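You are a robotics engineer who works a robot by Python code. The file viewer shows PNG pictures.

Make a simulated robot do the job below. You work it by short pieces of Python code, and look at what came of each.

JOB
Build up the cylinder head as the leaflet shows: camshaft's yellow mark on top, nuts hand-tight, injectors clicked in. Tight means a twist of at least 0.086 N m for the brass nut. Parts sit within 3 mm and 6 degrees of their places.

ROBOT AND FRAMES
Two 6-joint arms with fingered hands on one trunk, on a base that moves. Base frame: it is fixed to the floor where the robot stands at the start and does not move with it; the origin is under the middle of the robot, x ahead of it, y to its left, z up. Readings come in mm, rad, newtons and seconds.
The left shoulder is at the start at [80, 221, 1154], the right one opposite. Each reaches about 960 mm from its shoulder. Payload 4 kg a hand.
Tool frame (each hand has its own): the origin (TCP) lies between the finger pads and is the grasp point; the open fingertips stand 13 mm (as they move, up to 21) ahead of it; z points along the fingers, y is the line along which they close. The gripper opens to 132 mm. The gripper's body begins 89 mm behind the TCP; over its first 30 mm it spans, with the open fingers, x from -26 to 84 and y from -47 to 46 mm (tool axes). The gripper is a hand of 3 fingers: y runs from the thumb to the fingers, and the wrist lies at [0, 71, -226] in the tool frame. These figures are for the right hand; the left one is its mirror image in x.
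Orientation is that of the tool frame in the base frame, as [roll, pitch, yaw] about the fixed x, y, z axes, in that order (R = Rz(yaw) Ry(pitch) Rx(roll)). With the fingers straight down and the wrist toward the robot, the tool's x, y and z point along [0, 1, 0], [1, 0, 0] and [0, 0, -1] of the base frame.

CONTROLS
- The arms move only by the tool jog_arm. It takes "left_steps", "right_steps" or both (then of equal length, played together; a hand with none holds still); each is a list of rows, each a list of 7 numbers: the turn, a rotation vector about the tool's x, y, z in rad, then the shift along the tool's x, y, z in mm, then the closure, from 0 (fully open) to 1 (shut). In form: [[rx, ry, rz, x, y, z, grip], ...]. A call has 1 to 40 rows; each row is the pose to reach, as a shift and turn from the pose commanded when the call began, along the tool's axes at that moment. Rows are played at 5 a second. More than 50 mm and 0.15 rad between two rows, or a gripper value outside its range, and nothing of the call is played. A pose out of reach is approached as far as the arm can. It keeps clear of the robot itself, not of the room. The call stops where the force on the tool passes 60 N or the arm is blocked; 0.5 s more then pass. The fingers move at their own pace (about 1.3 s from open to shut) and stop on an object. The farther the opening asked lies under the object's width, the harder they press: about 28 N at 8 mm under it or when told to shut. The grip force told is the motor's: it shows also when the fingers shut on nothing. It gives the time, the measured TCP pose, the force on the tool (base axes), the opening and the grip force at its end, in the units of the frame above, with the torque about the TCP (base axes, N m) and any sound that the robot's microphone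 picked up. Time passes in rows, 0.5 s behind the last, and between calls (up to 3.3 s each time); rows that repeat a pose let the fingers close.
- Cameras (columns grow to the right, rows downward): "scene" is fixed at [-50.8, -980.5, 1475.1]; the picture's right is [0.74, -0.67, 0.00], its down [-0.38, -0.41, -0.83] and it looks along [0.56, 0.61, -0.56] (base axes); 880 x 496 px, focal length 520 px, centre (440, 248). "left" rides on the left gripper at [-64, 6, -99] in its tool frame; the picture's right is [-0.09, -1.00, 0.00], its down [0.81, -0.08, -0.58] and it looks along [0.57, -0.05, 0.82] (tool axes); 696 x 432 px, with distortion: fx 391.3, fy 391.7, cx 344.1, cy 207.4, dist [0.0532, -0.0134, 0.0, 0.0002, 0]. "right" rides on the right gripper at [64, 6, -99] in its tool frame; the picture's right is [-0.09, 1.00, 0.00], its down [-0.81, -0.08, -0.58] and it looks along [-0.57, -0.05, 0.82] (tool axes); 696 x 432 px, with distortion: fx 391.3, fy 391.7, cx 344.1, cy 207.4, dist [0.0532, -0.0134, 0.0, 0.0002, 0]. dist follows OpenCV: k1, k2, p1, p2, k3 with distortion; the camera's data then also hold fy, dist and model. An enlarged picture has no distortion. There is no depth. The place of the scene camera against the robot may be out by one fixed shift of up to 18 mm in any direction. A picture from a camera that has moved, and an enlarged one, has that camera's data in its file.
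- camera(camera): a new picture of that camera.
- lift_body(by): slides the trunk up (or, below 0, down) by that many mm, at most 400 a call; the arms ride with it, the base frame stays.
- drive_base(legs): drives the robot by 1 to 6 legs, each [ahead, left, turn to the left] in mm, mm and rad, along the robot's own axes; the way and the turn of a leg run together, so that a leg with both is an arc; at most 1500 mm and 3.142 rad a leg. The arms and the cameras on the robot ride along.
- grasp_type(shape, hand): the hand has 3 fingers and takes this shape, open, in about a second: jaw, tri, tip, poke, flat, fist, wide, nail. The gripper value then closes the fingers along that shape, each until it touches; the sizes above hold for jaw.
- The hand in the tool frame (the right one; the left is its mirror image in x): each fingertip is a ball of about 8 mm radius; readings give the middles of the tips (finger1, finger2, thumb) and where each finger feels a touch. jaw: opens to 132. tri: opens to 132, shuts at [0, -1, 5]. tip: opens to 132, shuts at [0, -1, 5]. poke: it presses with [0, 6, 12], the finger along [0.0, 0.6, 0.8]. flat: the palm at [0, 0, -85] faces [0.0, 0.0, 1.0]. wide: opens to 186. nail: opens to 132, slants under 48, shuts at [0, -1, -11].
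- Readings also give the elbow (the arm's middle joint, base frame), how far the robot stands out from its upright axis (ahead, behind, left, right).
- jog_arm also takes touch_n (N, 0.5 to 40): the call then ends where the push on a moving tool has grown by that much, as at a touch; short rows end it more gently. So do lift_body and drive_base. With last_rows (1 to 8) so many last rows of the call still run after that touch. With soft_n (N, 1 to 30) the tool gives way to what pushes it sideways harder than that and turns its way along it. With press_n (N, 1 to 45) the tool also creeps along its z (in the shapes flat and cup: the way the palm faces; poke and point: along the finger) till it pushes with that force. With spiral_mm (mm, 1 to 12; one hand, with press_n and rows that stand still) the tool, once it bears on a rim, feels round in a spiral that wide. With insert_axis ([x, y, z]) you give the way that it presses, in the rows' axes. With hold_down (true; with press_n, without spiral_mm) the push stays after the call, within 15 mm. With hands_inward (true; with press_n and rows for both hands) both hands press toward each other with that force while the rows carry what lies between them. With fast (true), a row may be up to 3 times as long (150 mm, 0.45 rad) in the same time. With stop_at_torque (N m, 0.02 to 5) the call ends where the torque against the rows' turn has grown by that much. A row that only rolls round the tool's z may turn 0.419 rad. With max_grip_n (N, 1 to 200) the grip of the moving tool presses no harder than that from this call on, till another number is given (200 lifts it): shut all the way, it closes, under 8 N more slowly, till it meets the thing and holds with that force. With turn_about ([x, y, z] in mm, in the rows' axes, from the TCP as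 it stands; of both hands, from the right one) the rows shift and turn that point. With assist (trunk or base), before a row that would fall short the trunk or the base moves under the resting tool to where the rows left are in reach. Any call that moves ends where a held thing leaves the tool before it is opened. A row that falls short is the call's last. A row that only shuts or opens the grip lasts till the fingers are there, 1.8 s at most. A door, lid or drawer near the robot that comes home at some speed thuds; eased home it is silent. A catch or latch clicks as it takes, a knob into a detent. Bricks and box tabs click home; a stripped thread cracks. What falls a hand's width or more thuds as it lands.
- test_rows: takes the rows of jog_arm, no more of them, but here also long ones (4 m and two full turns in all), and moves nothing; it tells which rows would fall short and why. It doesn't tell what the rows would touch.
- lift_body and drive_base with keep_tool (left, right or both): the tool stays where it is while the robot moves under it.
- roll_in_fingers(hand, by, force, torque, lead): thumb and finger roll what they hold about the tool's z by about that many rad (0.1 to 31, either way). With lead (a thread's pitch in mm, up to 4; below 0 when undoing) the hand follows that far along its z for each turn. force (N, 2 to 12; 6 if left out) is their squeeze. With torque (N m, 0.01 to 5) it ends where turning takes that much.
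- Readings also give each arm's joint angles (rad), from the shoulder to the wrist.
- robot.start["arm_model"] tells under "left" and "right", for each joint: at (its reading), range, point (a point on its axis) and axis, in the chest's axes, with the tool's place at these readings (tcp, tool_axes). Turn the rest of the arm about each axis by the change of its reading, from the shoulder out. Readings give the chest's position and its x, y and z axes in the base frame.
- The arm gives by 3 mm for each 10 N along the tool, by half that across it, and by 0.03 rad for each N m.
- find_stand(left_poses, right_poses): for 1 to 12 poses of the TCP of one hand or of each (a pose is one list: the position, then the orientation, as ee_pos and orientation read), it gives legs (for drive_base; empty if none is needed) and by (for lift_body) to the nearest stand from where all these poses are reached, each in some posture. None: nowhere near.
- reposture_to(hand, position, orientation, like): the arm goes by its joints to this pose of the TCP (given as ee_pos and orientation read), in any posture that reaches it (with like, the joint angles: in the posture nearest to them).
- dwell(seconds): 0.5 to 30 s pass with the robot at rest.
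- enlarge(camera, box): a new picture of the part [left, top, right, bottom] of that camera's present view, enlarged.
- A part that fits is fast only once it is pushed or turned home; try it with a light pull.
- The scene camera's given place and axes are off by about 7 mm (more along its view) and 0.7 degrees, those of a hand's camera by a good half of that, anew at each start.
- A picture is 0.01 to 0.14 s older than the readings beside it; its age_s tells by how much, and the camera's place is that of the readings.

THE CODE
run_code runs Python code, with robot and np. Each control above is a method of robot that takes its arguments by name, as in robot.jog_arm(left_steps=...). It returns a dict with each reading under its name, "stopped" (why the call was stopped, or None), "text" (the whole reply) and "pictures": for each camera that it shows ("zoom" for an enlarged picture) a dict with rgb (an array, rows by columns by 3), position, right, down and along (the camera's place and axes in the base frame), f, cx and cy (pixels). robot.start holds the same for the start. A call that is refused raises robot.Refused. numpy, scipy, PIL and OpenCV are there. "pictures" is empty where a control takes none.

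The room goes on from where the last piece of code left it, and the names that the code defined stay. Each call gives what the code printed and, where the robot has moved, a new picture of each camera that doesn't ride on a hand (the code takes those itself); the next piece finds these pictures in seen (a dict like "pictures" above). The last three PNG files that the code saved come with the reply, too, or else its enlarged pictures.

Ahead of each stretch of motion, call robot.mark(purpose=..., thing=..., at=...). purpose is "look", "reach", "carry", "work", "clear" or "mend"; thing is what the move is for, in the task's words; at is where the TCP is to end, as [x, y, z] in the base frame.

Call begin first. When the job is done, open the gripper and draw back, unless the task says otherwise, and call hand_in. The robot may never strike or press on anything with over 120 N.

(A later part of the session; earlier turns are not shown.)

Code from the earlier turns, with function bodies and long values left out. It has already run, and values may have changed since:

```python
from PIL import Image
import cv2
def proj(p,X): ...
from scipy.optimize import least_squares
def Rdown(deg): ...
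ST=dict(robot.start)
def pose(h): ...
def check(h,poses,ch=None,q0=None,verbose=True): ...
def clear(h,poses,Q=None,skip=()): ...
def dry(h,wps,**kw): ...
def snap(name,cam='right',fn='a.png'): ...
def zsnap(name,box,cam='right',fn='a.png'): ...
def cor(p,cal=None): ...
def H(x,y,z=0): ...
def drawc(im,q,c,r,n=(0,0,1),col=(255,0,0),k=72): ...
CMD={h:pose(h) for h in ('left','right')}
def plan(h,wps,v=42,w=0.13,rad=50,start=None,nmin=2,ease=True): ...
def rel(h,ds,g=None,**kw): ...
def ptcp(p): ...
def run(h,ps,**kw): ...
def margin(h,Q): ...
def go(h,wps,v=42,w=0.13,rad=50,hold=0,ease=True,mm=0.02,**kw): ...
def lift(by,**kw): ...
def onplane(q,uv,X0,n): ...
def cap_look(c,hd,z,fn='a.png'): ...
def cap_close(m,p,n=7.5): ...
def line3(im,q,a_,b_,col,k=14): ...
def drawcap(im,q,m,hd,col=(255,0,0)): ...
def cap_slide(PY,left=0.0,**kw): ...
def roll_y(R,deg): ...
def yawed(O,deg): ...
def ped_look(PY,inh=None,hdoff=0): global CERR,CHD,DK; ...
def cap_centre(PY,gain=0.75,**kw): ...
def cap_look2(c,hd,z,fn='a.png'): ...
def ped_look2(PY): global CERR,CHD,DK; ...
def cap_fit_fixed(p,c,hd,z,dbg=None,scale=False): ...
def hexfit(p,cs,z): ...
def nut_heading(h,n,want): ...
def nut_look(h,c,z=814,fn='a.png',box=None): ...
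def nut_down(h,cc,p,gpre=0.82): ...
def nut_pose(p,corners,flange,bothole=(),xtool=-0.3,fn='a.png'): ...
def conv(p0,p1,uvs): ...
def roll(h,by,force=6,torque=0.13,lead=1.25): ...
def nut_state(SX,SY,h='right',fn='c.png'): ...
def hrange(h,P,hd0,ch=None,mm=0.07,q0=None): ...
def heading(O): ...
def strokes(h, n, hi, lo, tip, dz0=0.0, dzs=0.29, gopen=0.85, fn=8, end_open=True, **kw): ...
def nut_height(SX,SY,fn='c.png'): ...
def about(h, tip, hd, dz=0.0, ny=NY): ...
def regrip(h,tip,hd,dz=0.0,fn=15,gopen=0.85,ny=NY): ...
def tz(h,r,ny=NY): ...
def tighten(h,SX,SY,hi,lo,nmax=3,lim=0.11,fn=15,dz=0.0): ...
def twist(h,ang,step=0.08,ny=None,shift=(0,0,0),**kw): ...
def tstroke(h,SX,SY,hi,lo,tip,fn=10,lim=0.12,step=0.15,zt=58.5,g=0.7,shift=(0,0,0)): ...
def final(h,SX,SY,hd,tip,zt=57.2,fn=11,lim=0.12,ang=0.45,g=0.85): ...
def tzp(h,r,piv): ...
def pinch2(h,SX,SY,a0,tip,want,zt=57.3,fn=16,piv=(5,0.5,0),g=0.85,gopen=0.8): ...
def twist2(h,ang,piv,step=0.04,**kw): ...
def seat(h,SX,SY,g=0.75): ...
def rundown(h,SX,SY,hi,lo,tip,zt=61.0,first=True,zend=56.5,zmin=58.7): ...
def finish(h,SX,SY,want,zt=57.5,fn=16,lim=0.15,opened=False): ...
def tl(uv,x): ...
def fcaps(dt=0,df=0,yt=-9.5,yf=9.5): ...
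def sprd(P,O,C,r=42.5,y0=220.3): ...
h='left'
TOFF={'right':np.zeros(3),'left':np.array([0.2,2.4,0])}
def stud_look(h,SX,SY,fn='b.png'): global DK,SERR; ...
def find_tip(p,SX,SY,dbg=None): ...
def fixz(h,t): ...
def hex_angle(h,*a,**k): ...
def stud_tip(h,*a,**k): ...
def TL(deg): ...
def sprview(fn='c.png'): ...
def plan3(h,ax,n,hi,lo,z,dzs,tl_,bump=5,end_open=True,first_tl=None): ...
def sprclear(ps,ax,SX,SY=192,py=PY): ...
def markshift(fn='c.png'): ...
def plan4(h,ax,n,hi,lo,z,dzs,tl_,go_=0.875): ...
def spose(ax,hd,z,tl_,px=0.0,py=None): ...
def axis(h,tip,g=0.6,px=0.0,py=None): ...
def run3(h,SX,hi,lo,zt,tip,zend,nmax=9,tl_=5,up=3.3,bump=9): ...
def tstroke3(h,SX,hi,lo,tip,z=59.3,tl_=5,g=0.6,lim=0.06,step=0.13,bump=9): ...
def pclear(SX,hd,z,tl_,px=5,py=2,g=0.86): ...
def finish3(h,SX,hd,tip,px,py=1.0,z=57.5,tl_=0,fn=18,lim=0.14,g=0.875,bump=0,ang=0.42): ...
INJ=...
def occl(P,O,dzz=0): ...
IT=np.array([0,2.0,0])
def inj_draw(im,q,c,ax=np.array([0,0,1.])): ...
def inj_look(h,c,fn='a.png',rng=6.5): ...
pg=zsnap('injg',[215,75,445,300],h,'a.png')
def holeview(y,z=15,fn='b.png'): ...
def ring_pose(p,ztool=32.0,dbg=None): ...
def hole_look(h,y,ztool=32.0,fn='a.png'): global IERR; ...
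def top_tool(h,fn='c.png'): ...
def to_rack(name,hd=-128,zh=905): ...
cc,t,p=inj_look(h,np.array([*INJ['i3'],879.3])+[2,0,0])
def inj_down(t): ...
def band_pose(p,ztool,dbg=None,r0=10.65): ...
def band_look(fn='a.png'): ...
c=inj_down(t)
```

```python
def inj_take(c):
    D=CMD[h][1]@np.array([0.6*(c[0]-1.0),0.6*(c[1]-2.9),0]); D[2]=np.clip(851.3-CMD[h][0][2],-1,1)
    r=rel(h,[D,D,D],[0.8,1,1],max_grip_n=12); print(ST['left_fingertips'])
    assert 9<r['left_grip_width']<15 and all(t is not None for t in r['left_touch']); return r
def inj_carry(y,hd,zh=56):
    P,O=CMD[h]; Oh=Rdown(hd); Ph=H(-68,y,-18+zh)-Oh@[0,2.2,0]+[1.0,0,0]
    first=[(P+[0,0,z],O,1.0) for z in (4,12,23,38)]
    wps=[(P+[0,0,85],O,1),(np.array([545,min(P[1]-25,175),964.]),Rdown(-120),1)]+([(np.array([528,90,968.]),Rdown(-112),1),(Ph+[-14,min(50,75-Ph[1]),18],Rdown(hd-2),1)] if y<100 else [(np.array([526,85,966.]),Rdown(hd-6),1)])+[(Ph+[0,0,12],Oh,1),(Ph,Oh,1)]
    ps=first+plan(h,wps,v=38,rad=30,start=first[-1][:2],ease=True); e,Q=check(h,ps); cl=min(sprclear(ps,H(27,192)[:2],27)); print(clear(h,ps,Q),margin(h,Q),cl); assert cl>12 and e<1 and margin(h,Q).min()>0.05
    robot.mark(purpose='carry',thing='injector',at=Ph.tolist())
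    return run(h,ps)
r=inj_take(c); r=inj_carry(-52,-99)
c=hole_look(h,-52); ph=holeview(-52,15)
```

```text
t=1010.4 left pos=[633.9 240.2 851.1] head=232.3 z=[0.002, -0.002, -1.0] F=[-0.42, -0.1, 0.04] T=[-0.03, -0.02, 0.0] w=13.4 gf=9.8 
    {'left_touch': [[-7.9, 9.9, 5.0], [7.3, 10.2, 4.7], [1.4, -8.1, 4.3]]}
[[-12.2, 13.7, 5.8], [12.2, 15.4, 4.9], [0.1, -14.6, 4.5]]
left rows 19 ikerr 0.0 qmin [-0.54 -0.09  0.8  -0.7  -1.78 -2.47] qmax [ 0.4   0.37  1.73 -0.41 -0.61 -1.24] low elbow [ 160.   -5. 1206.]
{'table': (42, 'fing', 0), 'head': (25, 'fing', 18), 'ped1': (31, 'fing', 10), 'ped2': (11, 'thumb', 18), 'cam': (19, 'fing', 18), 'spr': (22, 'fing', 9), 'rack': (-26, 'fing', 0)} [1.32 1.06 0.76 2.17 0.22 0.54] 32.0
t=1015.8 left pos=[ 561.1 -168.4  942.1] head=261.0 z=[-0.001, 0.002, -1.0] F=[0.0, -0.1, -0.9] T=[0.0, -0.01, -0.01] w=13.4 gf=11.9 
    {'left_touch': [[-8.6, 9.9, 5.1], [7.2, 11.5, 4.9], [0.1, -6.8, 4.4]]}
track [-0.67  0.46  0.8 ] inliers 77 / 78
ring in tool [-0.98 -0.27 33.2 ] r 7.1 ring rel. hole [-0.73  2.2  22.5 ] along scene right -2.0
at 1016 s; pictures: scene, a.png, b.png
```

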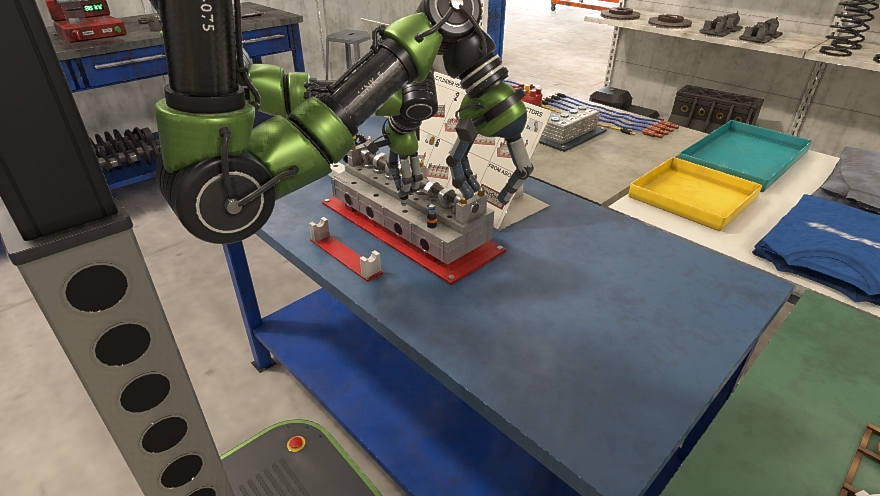

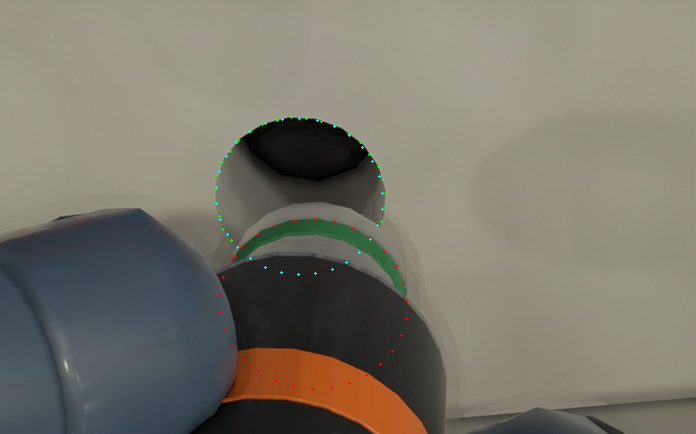

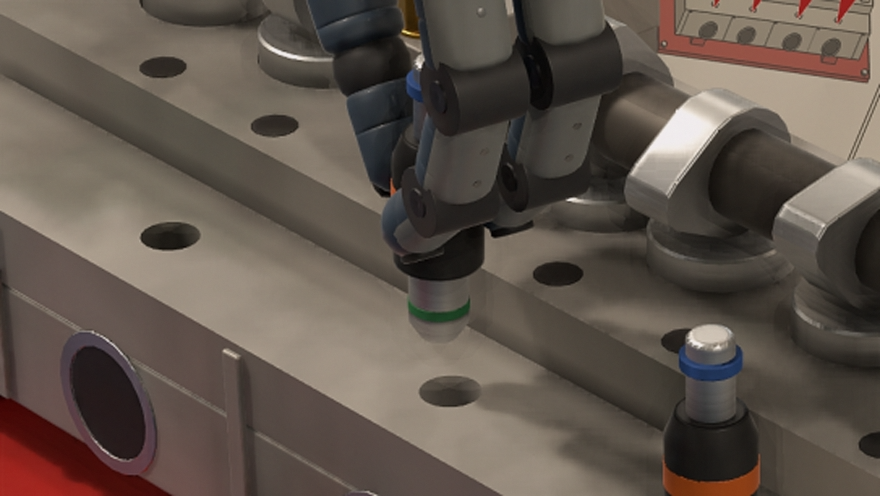

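```python
def inj_insert(y,extra=0.8):
    D=-IERR*[0.55,0.65,0]; L=IERR[2]+12.7+extra; robot.mark(purpose='carry',thing='injector',at=H(-68,y,3).tolist())
    zs=[3]+list(np.arange(7,L-6,3.5))+[L-5,L-3,L-1.5,L]
    r=rel(h,[D*(0.7 if i==0 else 1)+[0,0,-z] for i,z in enumerate(zs)],touch_n=9); return r
def inj_pull(r):
    F=np.array(r['left_ft_force']); up=np.clip((F[2]+4.0)/2.6,1.2,6); side=np.r_[np.clip(F[:2]*0.2,-0.8,0.8),0]
    robot.mark(purpose='work',thing='injector',at=(pose(h)[0]+[0,0,up]).tolist())
    return rel(h,[side*f+[0,0,up*f] for f in (0.35,0.7,1,1,1)])
r=inj_insert(-52); ph=holeview(-52,10)
if r.get('heard'): r=inj_pull(r); ph=holeview(-52,10,'c.png')
```

```text
t=1018.5 left pos=[ 562.7 -169.9  907.3] head=260.9 z=[0.001, 0.001, -1.0] F=[-0.6, 1.2, 2.7] T=[0.0, 0.02, 0.03] w=13.5 gf=11.6 
    {'left_touch': [[-8.1, 9.4, 5.6], [6.9, 9.8, 4.3], [-0.3, -6.4, 2.8]]}
at 1019 s; pictures: scene, b.png
```

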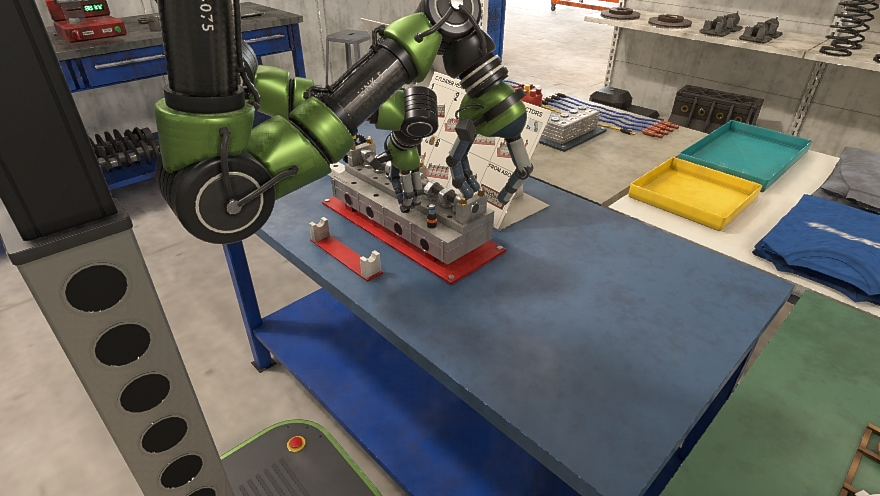

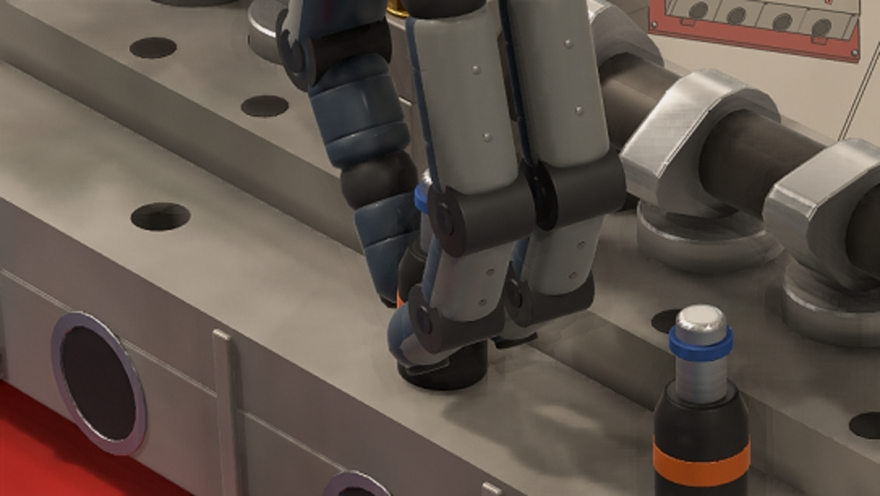

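```python
robot.mark(purpose='work',thing='injector',at=H(-68,-52,2).tolist())
r=rel(h,[[0,0.1,-z] for z in (1,2,2.8)],touch_n=8); ph=holeview(-52,10)
if r.get('heard'): r=inj_pull(r); ph=holeview(-52,10,'c.png')
```

```text
t=1019.5 left pos=[ 561.8 -170.1  905.7] head=261.0 z=[-0.001, 0.002, -1.0] F=[-3.7, 2.2, 9.3] T=[-0.01, 0.07, 0.01] w=14.7 gf=11.9 
    {'left_touch': [[-8.4, 9.3, 3.3], [7.1, 10.6, 4.4], [0.1, -7.4, 2.4]], 'heard': 'snap'}
t=1020.6 left pos=[ 561.9 -170.2  907.2] head=261.0 z=[-0.001, 0.002, -1.0] F=[-0.68, 1.59, -2.29] T=[0.02, 0.01, 0.01] w=14.4 gf=11.9 
    {'left_touch': [[-7.3, 9.1, 3.3], [7.3, 10.4, 4.2], [-0.3, -7.6, 2.8]]}
at 1021 s; pictures: scene, b.png, c.png
```

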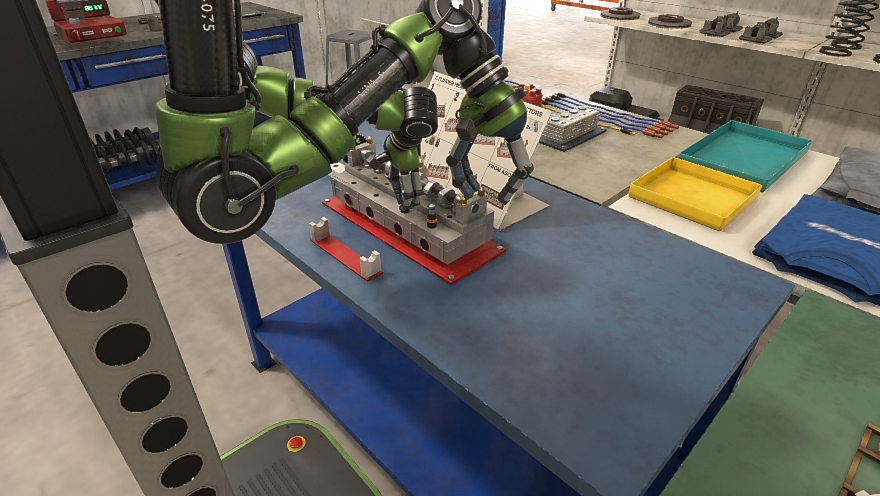

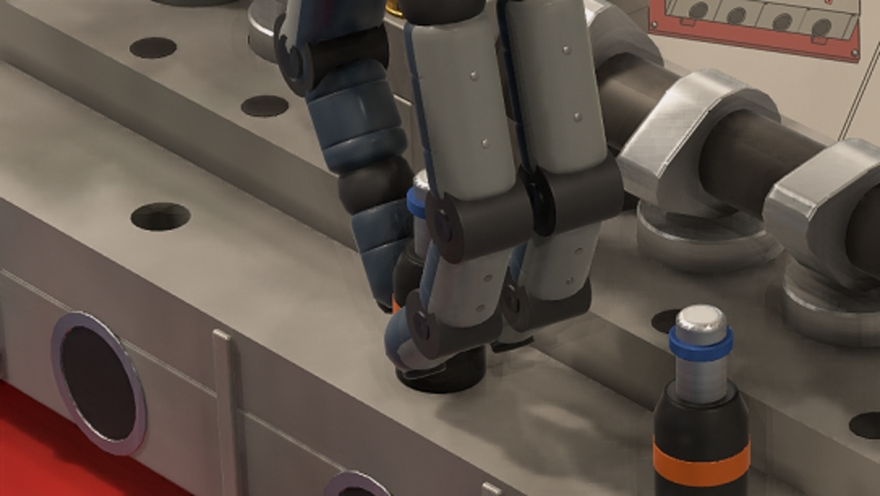

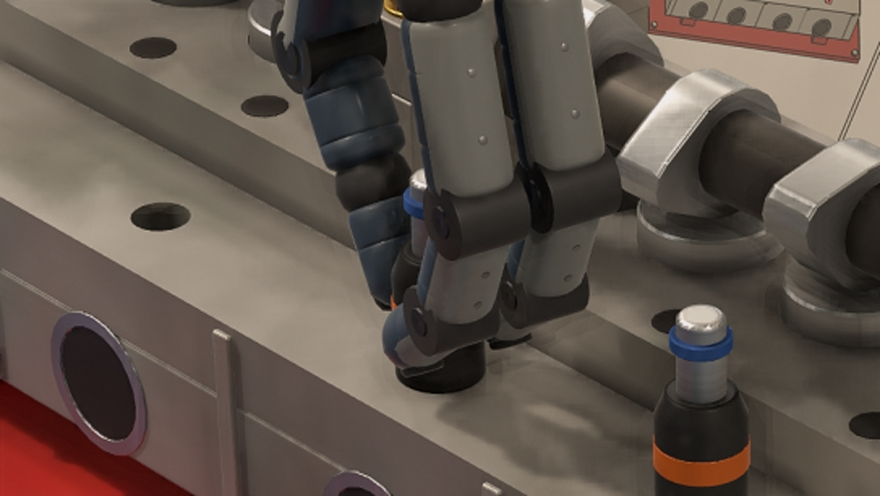

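```python
r=rel(h,[[0,0.2,z] for z in (0.5,0.9,0.9,0.9)]); ph=holeview(-52,10,'c.png')
print(r['left_mean force'] if 'left_mean force' in r else r['left_ft_force'])
```

```text
t=1021.5 left pos=[ 562.1 -170.2  907.6] head=261.0 z=[-0.001, 0.002, -1.0] F=[-2.27, 1.53, -5.45] T=[0.0, -0.04, 0.01] w=14.3 gf=11.9 
    {'left_touch': [[-7.2, 8.4, 4.1], [6.9, 10.4, 4.7], [0.2, -7.7, 3.6]]}
[-2.27, 1.53, -5.45]
at 1022 s; pictures: scene, c.png
```

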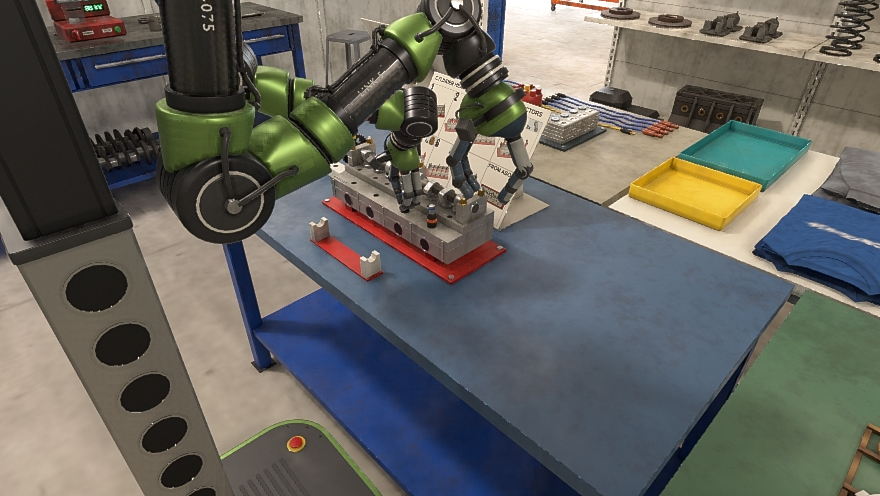

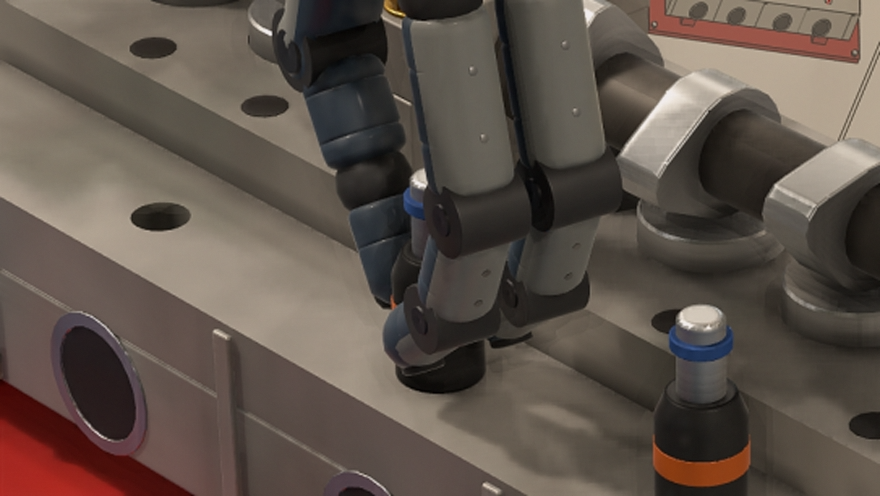

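```python
def to_rack2(name,hd,zh,dtrunk=0):
    P,O=CMD[h]; Oi=Rdown(hd); Pi=np.array([*INJ[name],zh-dtrunk])+[1.5,-0.5,0]-Oi@IT; P0=P-[0,0,1.2]
    robot.mark(purpose='clear',thing='injector',at=(P+[0,0,55]).tolist())
    r=run(h,[(P0,O,1.0),(P0,O,0.76)])
    wps=[(P0+[0,0,58],O,0.75),(np.array([530,max(P[1]+80,10),972.]),Rdown(-112),0.74),(np.array([537,140,975.]),Rdown(-118),0.74),(Pi+[-25,-30,0]+[0,0,max(0,955-Pi[2])+8],Rdown(hd+2),0.72),(Pi,Oi,0.72)]
    ps,Q=dry(h,wps,v=42,rad=28); cl=min(sprclear(ps,H(27,192)[:2],27)); print(margin(h,Q),cl); assert cl>12
    robot.mark(purpose='reach',thing='injector',at=(Pi+[0,0,dtrunk]).tolist())
    r=go(h,wps,v=42,rad=28)
    if dtrunk: r=lift(dtrunk)
    return r
r=to_rack2('i2',-127,905,-50)
cc,t,p=inj_look(h,np.array([*INJ['i2'],879.3])+[2,0,0]); ph=holeview(-80,10)
```

```text
t=1022.8 left pos=[ 562.3 -170.9  908.2] head=261.0 z=[0.001, 0.001, -1.0] F=[0.8, 0.1, -0.1] T=[-0.01, -0.03, 0.05] w=32.1 gf=0.1 
left rows 15 ikerr 0.0 qmin [-0.54 -0.09  1.18 -0.7  -1.81 -2.59] qmax [ 0.5   0.32  1.75 -0.34 -0.88 -1.21] low elbow [ 160.   -6. 1207.]
{'head': (10, 'fing', 0), 'ped1': (28, 'thumb', 6), 'ped2': (3, 'thumb', 0), 'cam': (21, 'thumb', 0), 'spr': (20, 'thumb', 7), 'rack': (57, 'fing', 14)}
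[1.32 1.06 0.82 2.16 0.2  0.41] 33.3
t=1026.9 left pos=[633.4 287.2 952.5] head=233.2 z=[-0.0, 0.001, -1.0] F=[-0.3, -0.9, -1.2] T=[-0.01, 0.02, 0.0] w=37.6 gf=0.0 
t=1028.2 left pos=[634.  287.8 903.4] head=233.2 z=[-0.0, 0.001, -1.0] F=[0.1, 0.0, -0.2] T=[0.0, 0.03, 0.0] w=37.6 gf=0.1 
t=1028.2 right pos=[ 438.3 -529.3 1072.1] head=111.7 z=[-0.001, 0.005, -1.0] F=[0.0, 0.2, 0.7] T=[0.01, 0.01, 0.01] w=32.4 gf=0.1 
top [630.4 288.6 879.3] score 0.3 in tool [-3.31  2.71 24.36]
at 1028 s; pictures: scene, a.png, b.png
```

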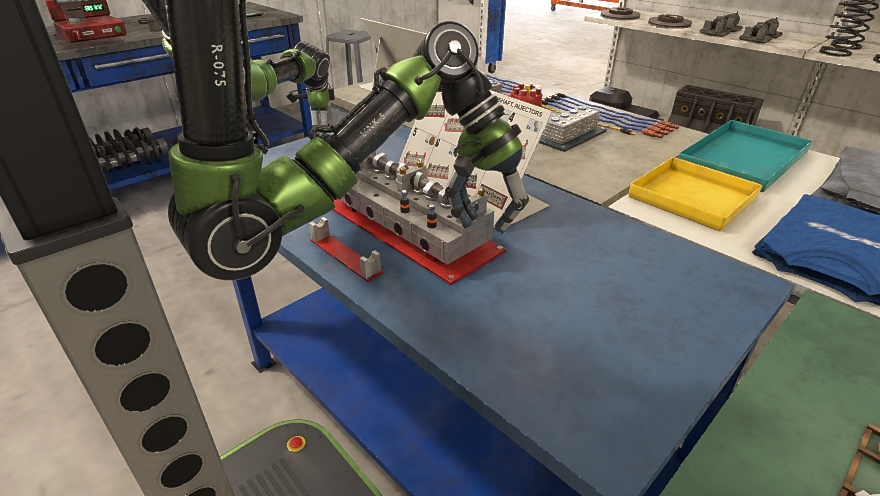

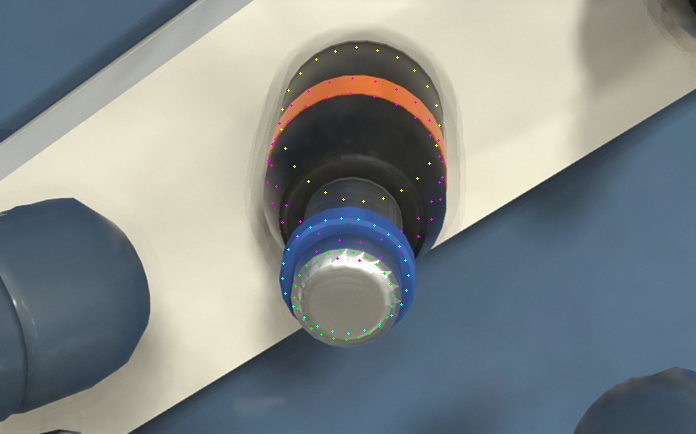

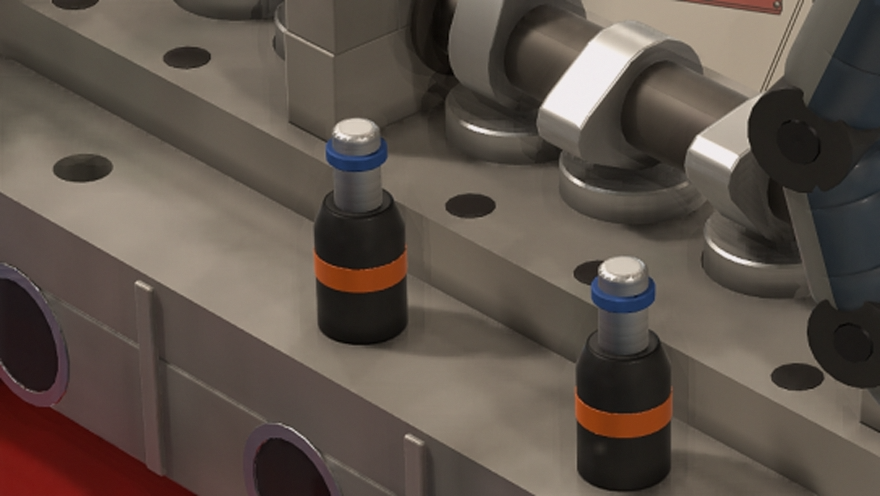

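```python
def inj_down(t):
    Pc,Oc=CMD[h]; D=Oc@np.array([0.85*(t[0]+0.0),0.85*(t[1]-2.5),0]); dz=851.3-Pc[2]
    robot.mark(purpose='reach',thing='injector',at=(Pc+D+[0,0,dz]).tolist())
    r=go(h,[(Pc+D+[0,0,dz*0.5],Oc,0.72),(Pc+D+[0,0,dz],Oc,0.75)],v=16,rad=8)
    return band_look()
c=inj_down(t)
```

```text
t=1029.5 left pos=[631.7 288.8 851.3] head=233.2 z=[-0.002, -0.001, -1.0] F=[0.7, -0.5, 0.5] T=[0.0, 0.01, 0.01] w=32.4 gf=0.1 
band in tool [-0.7   2.64  3.  ]
at 1029 s; pictures: scene, a.png
```

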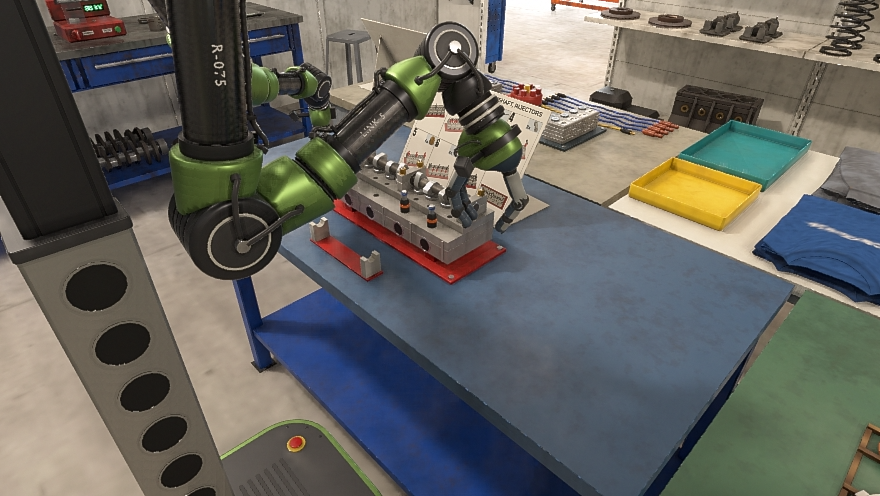

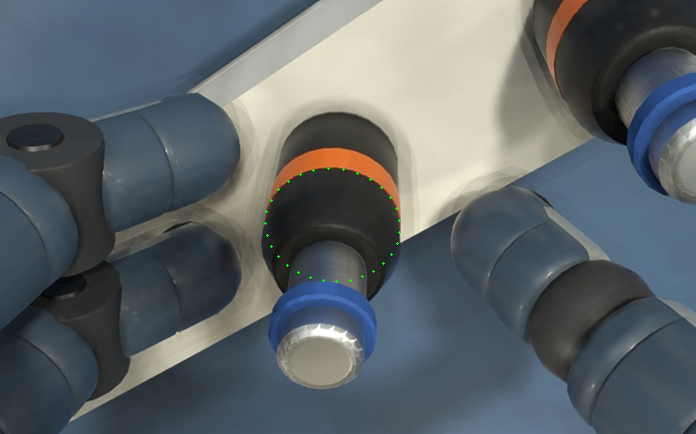

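```python
r=inj_take(c); r=inj_carry(52,-107)
c=hole_look(h,52); ph=holeview(52,15)
```

```text
t=1031.2 left pos=[631.3 289.8 851.7] head=233.2 z=[-0.0, 0.001, -1.0] F=[-0.09, -0.27, 0.04] T=[0.0, 0.01, 0.04] w=12.9 gf=11.4 
    {'left_touch': [[-8.0, 9.4, 5.0], [7.7, 11.3, 4.5], [0.2, -7.5, 4.9]]}
[[-11.7, 13.7, 4.7], [12.1, 13.8, 4.6], [-0.2, -13.7, 2.6]]
left rows 18 ikerr 0.0 qmin [-0.33 -0.08  0.98 -0.7  -1.71 -2.61] qmax [ 0.49  0.36  1.87 -0.33 -0.73 -1.63] low elbow [ 164.   -4. 1156.]
{'table': (42, 'fing', 0), 'head': (25, 'fing', 17), 'ped1': (29, 'fing', 12), 'ped2': (17, 'fing', 17), 'cam': (25, 'fing', 17), 'spr': (20, 'fing', 10), 'rack': (-27, 'thumb', 1)} [1.37 1.07 0.7  2.16 0.3  0.39] 30.3
t=1036.1 left pos=[556.5 -61.8 942.2] head=252.9 z=[-0.0, -0.001, -1.0] F=[0.4, -0.1, -0.8] T=[0.03, 0.01, 0.01] w=13.7 gf=11.7 
    {'left_touch': [[-7.8, 9.1, 4.9], [6.7, 10.3, 5.2], [0.0, -8.2, 3.4]]}
track [ 1.29 -0.83 -0.02] inliers 101 / 106
ring in tool [-1.16 -0.34 33.2 ] r 7.13 ring rel. hole [-0.41  4.69 23.19] along scene right -3.4
at 1036 s; pictures: scene, a.png, b.png
```

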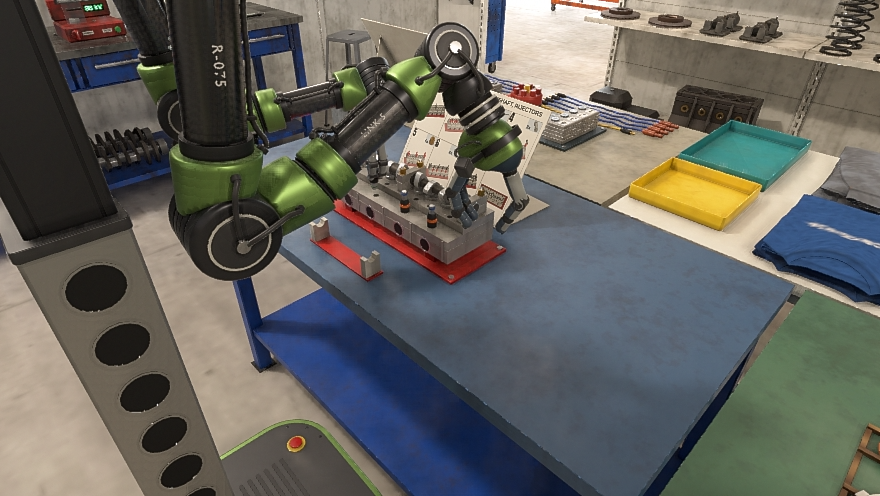

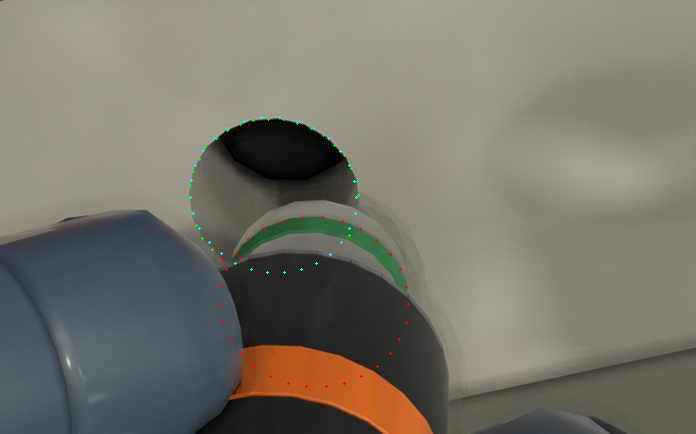

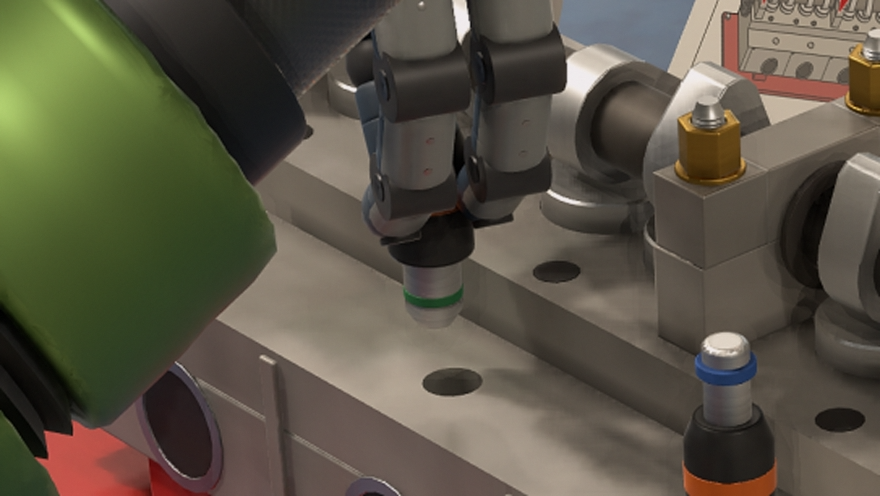

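```python
def inj_insert(y,extra=2.6):
    e=IERR[:2]; D=np.r_[-np.sign(e)*np.maximum(np.abs(e)-0.9,0.4*np.abs(e)),0]; L=IERR[2]+12.7+extra; robot.mark(purpose='carry',thing='injector',at=H(-68,y,3).tolist())
    zs=[2.5]+list(np.arange(6,L-6,3.5))+[L-5,L-3,L-1.5,L]
    r=rel(h,[D*(0.7 if i==0 else 1)+[0,0,-z] for i,z in enumerate(zs)],touch_n=9); return r
def inj_pull(r):
    F=np.array(r['left_ft_force']); up=np.clip((F[2]+4.5)/2.3,1.2,7); side=np.r_[np.clip(F[:2]*0.2,-0.8,0.8),0]
    robot.mark(purpose='work',thing='injector',at=(pose(h)[0]+[0,0,up]).tolist())
    return rel(h,[side*f+[0,0,up*f] for f in (0.35,0.7,0.9,1,1,1)])
r=inj_insert(52); ph=holeview(52,10)
if r.get('heard'): r=inj_pull(r); ph=holeview(52,10,'c.png')
```

```text
t=1039.1 left pos=[557.5 -66.3 906. ] head=252.9 z=[0.002, 0.001, -1.0] F=[-0.6, 3.5, 7.1] T=[-0.03, 0.01, 0.01] w=14.4 gf=11.8 
    {'left_touch': [[-8.1, 7.8, 4.0], [7.5, 8.9, 3.6], [1.1, -8.9, 3.0]], 'heard': 'snap'}
t=1040.4 left pos=[557.4 -67.2 905.2] head=252.9 z=[-0.0, -0.001, -1.0] F=[1.35, 1.75, -1.73] T=[0.01, -0.01, 0.01] w=14.2 gf=12.1 
    {'left_touch': [[-7.9, 7.9, 4.3], [6.6, 8.9, 3.3], [0.5, -9.6, 4.1]]}
at 1040 s; pictures: scene, b.png, c.png
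```

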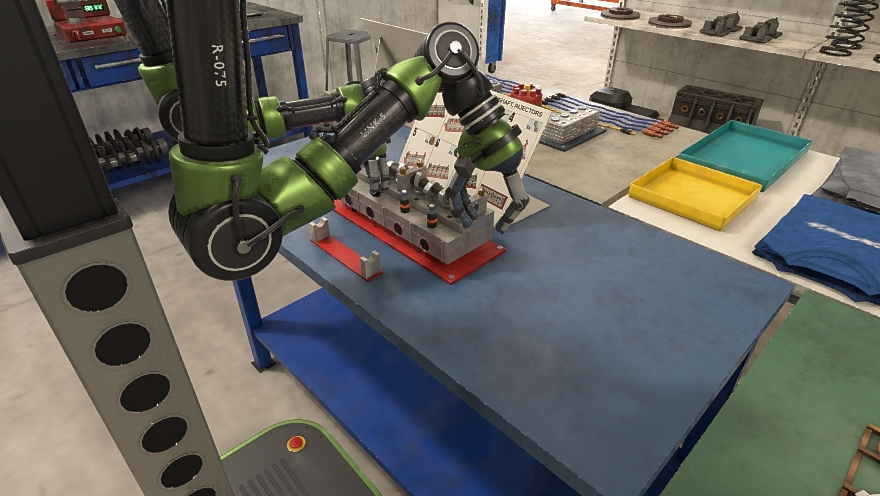

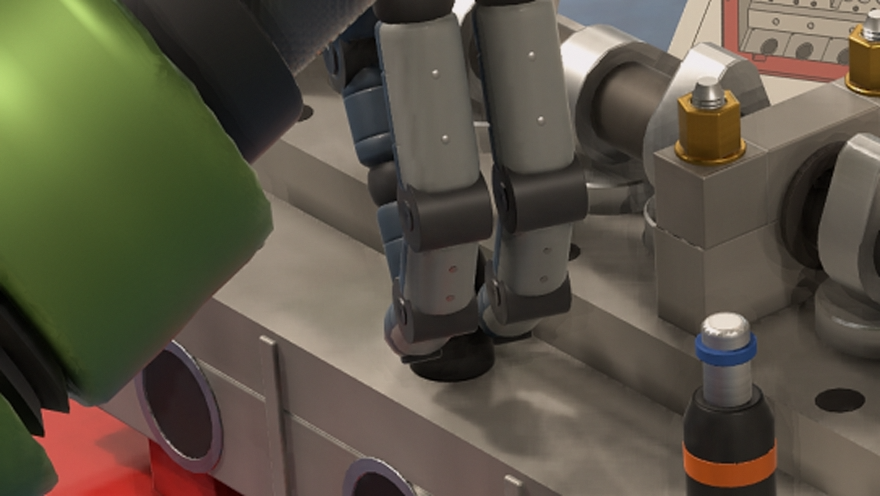

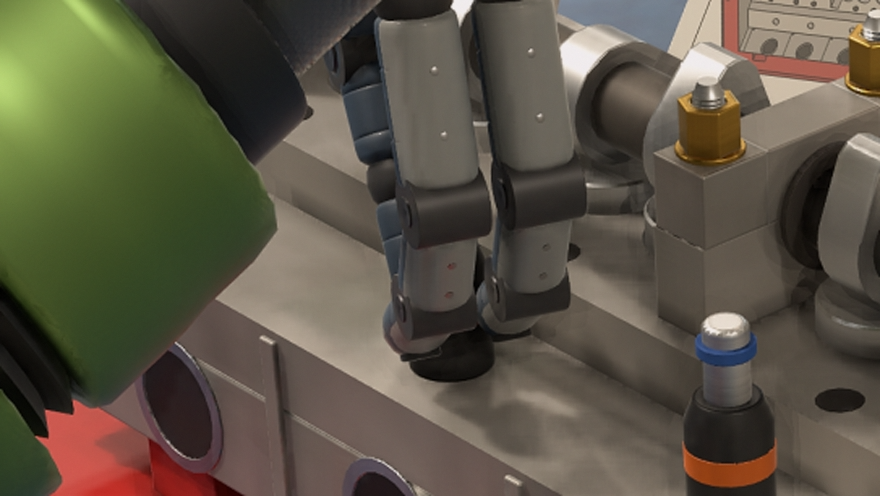

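```python
r=rel(h,[[0,0.2,z] for z in (0.6,1.1,1.1,1.1)]); ph=holeview(52,10,'c.png')
```

```text
t=1041.3 left pos=[556.1 -67.4 907.3] head=252.9 z=[-0.0, -0.001, -1.0] F=[3.24, 2.24, -5.13] T=[-0.03, -0.06, 0.03] w=13.6 gf=12.0 
    {'left_touch': [[-8.3, 7.9, 5.3], [7.2, 8.4, 4.0], [-0.6, -9.1, 4.1]]}
at 1041 s; pictures: scene, c.png
```

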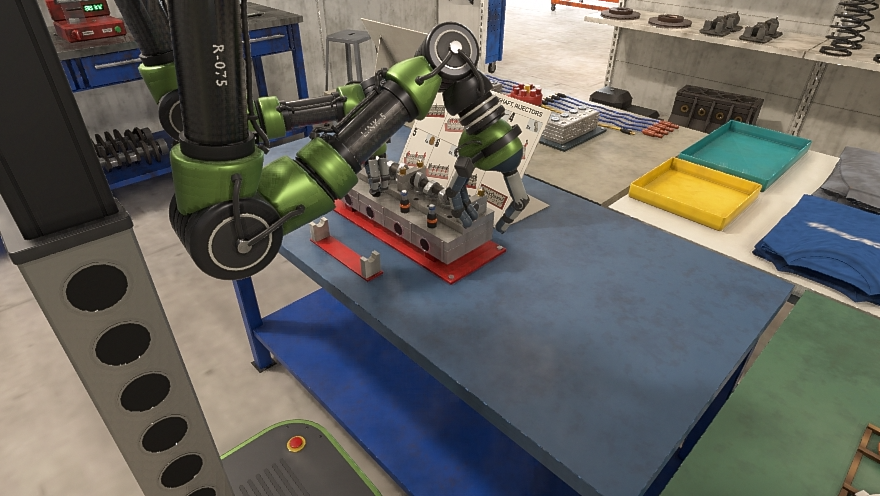

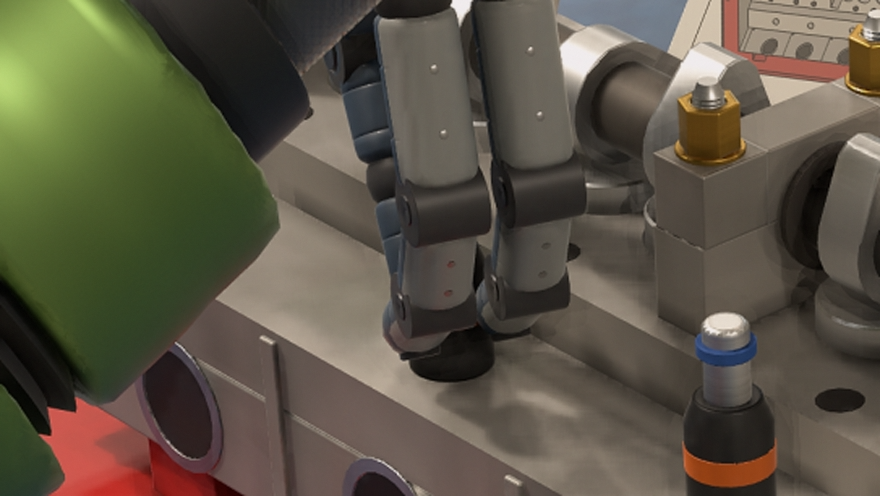

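```python
r=to_rack2('i1',-120,905,0)
cc,t,p=inj_look(h,np.array([*INJ['i1'],879.3])+[2,0,0]); ph=holeview(0,10)
```

```text
t=1042.8 left pos=[556.2 -68.2 907.5] head=252.9 z=[0.0, 0.002, -1.0] F=[0.3, 0.8, -0.7] T=[0.02, -0.02, 0.0] w=32.8 gf=0.1 
left rows 14 ikerr 0.0 qmin [-0.34 -0.09  1.06 -0.71 -1.72 -2.53] qmax [ 0.57  0.41  1.89 -0.38 -0.86 -1.6 ] low elbow [ 162.   -6. 1156.]
{'head': (10, 'fing', 0), 'ped1': (26, 'thumb', 4), 'ped2': (15, 'fing', 0), 'cam': (21, 'thumb', 0), 'spr': (19, 'thumb', 5), 'rack': (7, 'fing', 13)}
[1.3  1.06 0.67 2.16 0.29 0.47] 33.6
t=1046.2 left pos=[626.3 340.  907.5] head=239.9 z=[-0.004, -0.005, -1.0] F=[-0.6, -0.1, -0.4] T=[0.0, 0.02, 0.03] w=37.4 gf=0.0 
top [627.6 337.6 879.3] score 0.33 in tool [ 0.05  2.08 27.77]
at 1046 s; pictures: scene, a.png, b.png
```

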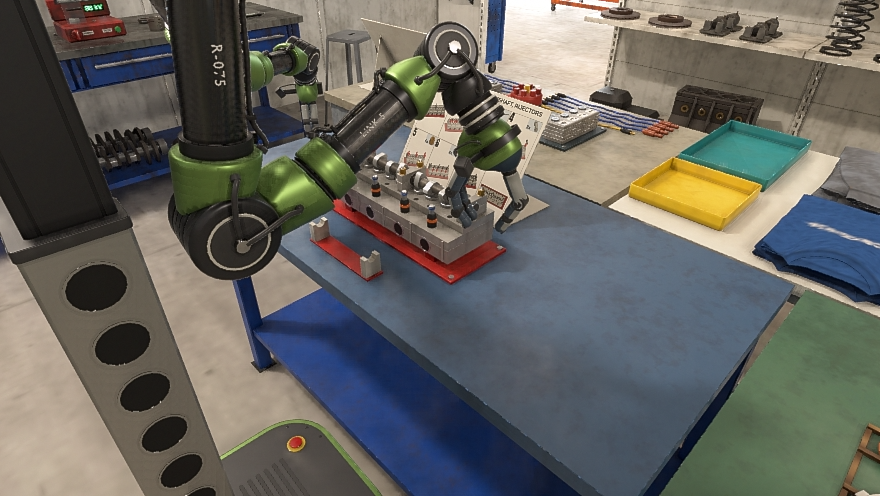

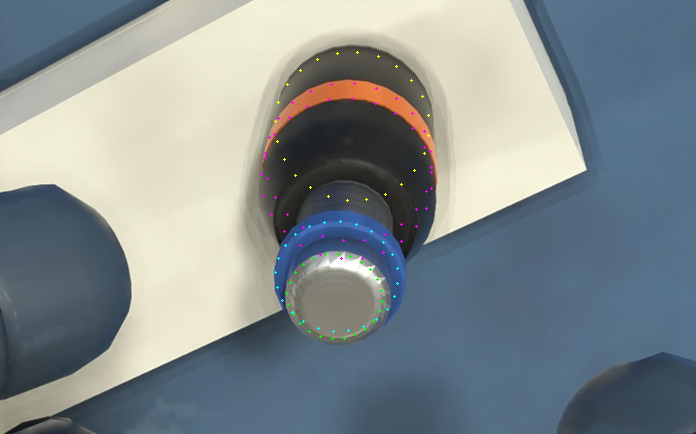

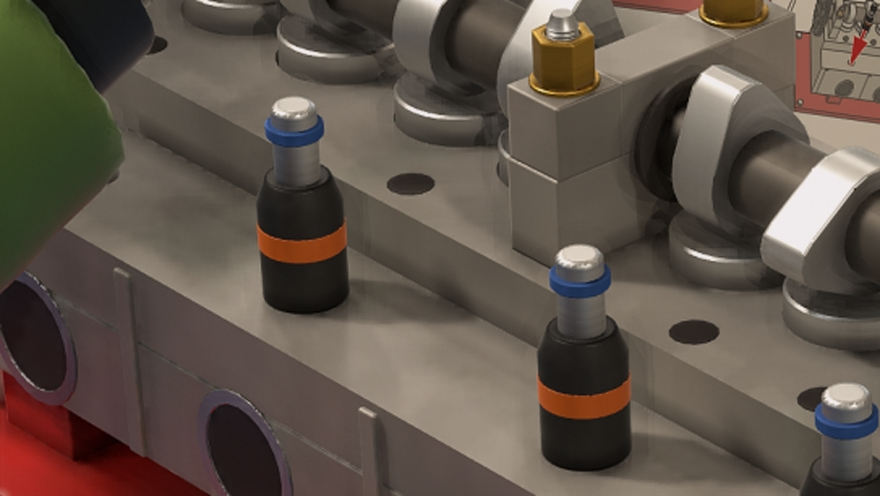

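```python
c=inj_down(t)
assert abs(c[0]-1)<3 and abs(c[1]-2.9)<3
r=inj_take(c); r=inj_carry(140,-99)
c=hole_look(h,140)
```

```text
t=1048.3 left pos=[627.9 339.5 851.1] head=239.9 z=[-0.003, -0.003, -1.0] F=[0.3, 0.0, 0.4] T=[-0.02, 0.02, 0.03] w=32.8 gf=0.1 
band in tool [0.29 1.97 2.79]
t=1050.1 left pos=[627.5 340.  850.8] head=239.9 z=[-0.003, -0.003, -1.0] F=[-0.45, -0.74, -0.05] T=[0.02, 0.02, 0.0] w=15.3 gf=11.8 
    {'left_touch': [[-7.0, 9.7, 3.5], [6.9, 10.5, 4.6], [-0.1, -7.8, 3.1]]}
[[-12.5, 13.9, 4.7], [12.3, 13.7, 4.5], [0.1, -14.7, 2.8]]
Traceback (most recent call last):
  File "code240", line 3, in <module>
    r=inj_take(c); r=inj_carry(140,-99)
  File "code230", line 4, in inj_take
    assert 9<r['left_grip_width']<15 and all(t is not None for t in r['left_touch']); return r
           ^^^^^^^^^^^^^^^^^^^^^^^^^^^^^^^^^^^^^^^^^^^^^^^^^^^^^^^^^^^^^^^^^^^^^^^^^
AssertionError
at 1050 s; pictures: scene, a.png
```

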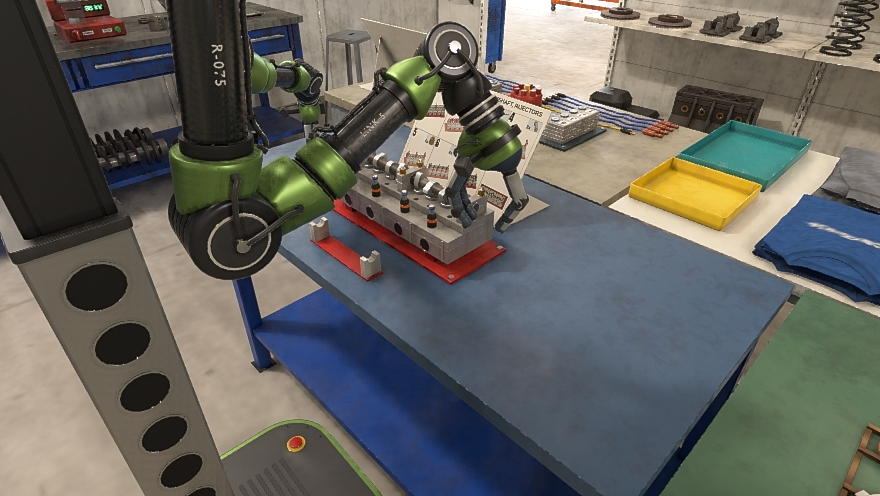

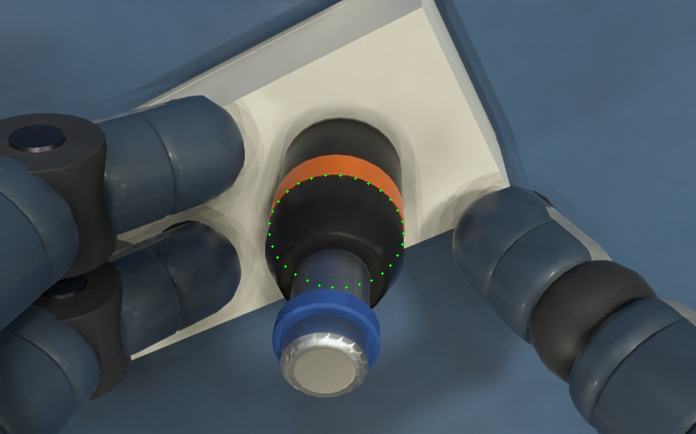

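```python
r=inj_carry(140,-99)
c=hole_look(h,140); snap('Lh','left','b.png')
```

```text
left rows 16 ikerr 0.0 qmin [-0.12 -0.06  0.8  -0.7  -1.66 -2.55] qmax [ 0.57  0.47  1.84 -0.37 -0.69 -1.69] low elbow [ 171.   -4. 1157.]
{'table': (42, 'fing', 0), 'head': (25, 'fing', 15), 'ped1': (12, 'thumb', 15), 'cam': (27, 'fing', 15), 'spr': (22, 'fing', 11), 'rack': (-29, 'fing', 0)} [1.3  1.09 0.72 2.16 0.35 0.46] 30.9
t=1054.3 left pos=[553.6  22.  941.5] head=260.9 z=[0.001, -0.001, -1.0] F=[-0.4, 0.0, 0.2] T=[-0.03, 0.01, -0.02] w=13.4 gf=12.1 
    {'left_touch': [[-7.1, 10.1, 5.3], [7.8, 8.9, 4.7], [0.4, -7.7, 4.1]]}
track [-0.03 -0.32  2.14] inliers 25 / 26
ring in tool [-1.53 -0.32 33.2 ] r 7.09 ring rel. hole [ 0.27  1.34 20.62] along scene right -0.7
at 1054 s; pictures: scene, a.png, b.png
```

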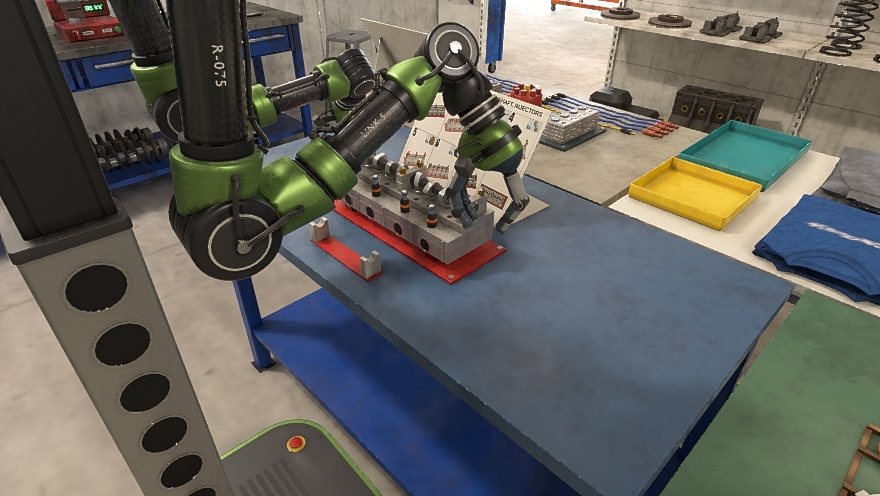

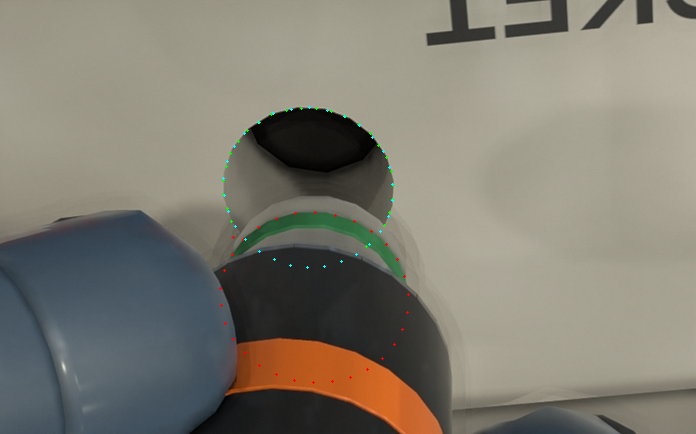

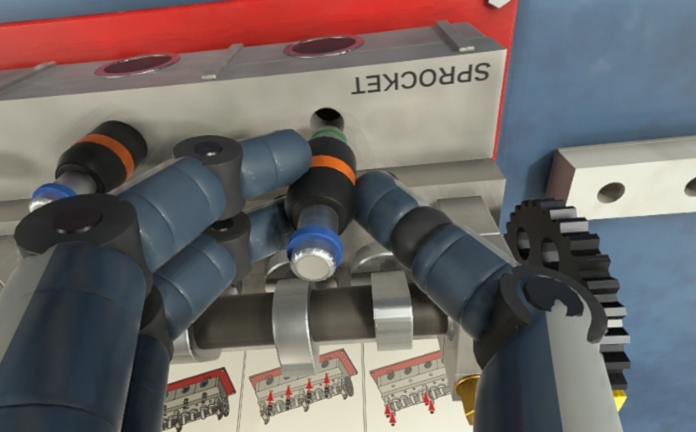

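```python
IERR=np.array([-0.3,1.34,22.7])
def inj_pull(r):
    F=np.array(r['left_ft_force']); up=np.clip((F[2]+4.5)/2.3+0.9,1.2,7.5); side=np.r_[np.clip(F[:2]*0.15,-0.6,0.6),0]
    robot.mark(purpose='work',thing='injector',at=(pose(h)[0]+[0,0,up]).tolist())
    return rel(h,[side*f+[0,0,up*f] for f in (0.3,0.6,0.85,1,1,1)])
r=inj_insert(140); zsnap('z1',[215,75,445,300],h,'a.png')
if r.get('heard'): r=inj_pull(r); zsnap('z2',[215,75,445,300],h,'b.png')
```

```text
t=1057.2 left pos=[553.   22.9 906.5] head=260.9 z=[0.003, -0.001, -1.0] F=[-2.4, -2.1, 6.5] T=[-0.05, 0.04, -0.01] w=13.4 gf=11.5 
    {'left_touch': [[-8.5, 10.3, 4.9], [8.3, 9.0, 4.4], [0.3, -8.6, 4.1]], 'heard': 'snap'}
t=1058.5 left pos=[554.2  21.5 907.5] head=260.8 z=[-0.001, 0.001, -1.0] F=[-0.88, -1.17, -5.19] T=[0.01, 0.03, -0.01] w=13.1 gf=12.0 
    {'left_touch': [[-7.3, 9.6, 4.5], [7.9, 8.8, 4.4], [0.0, -8.5, 4.1]]}
at 1059 s; pictures: scene, a.png, b.png
```

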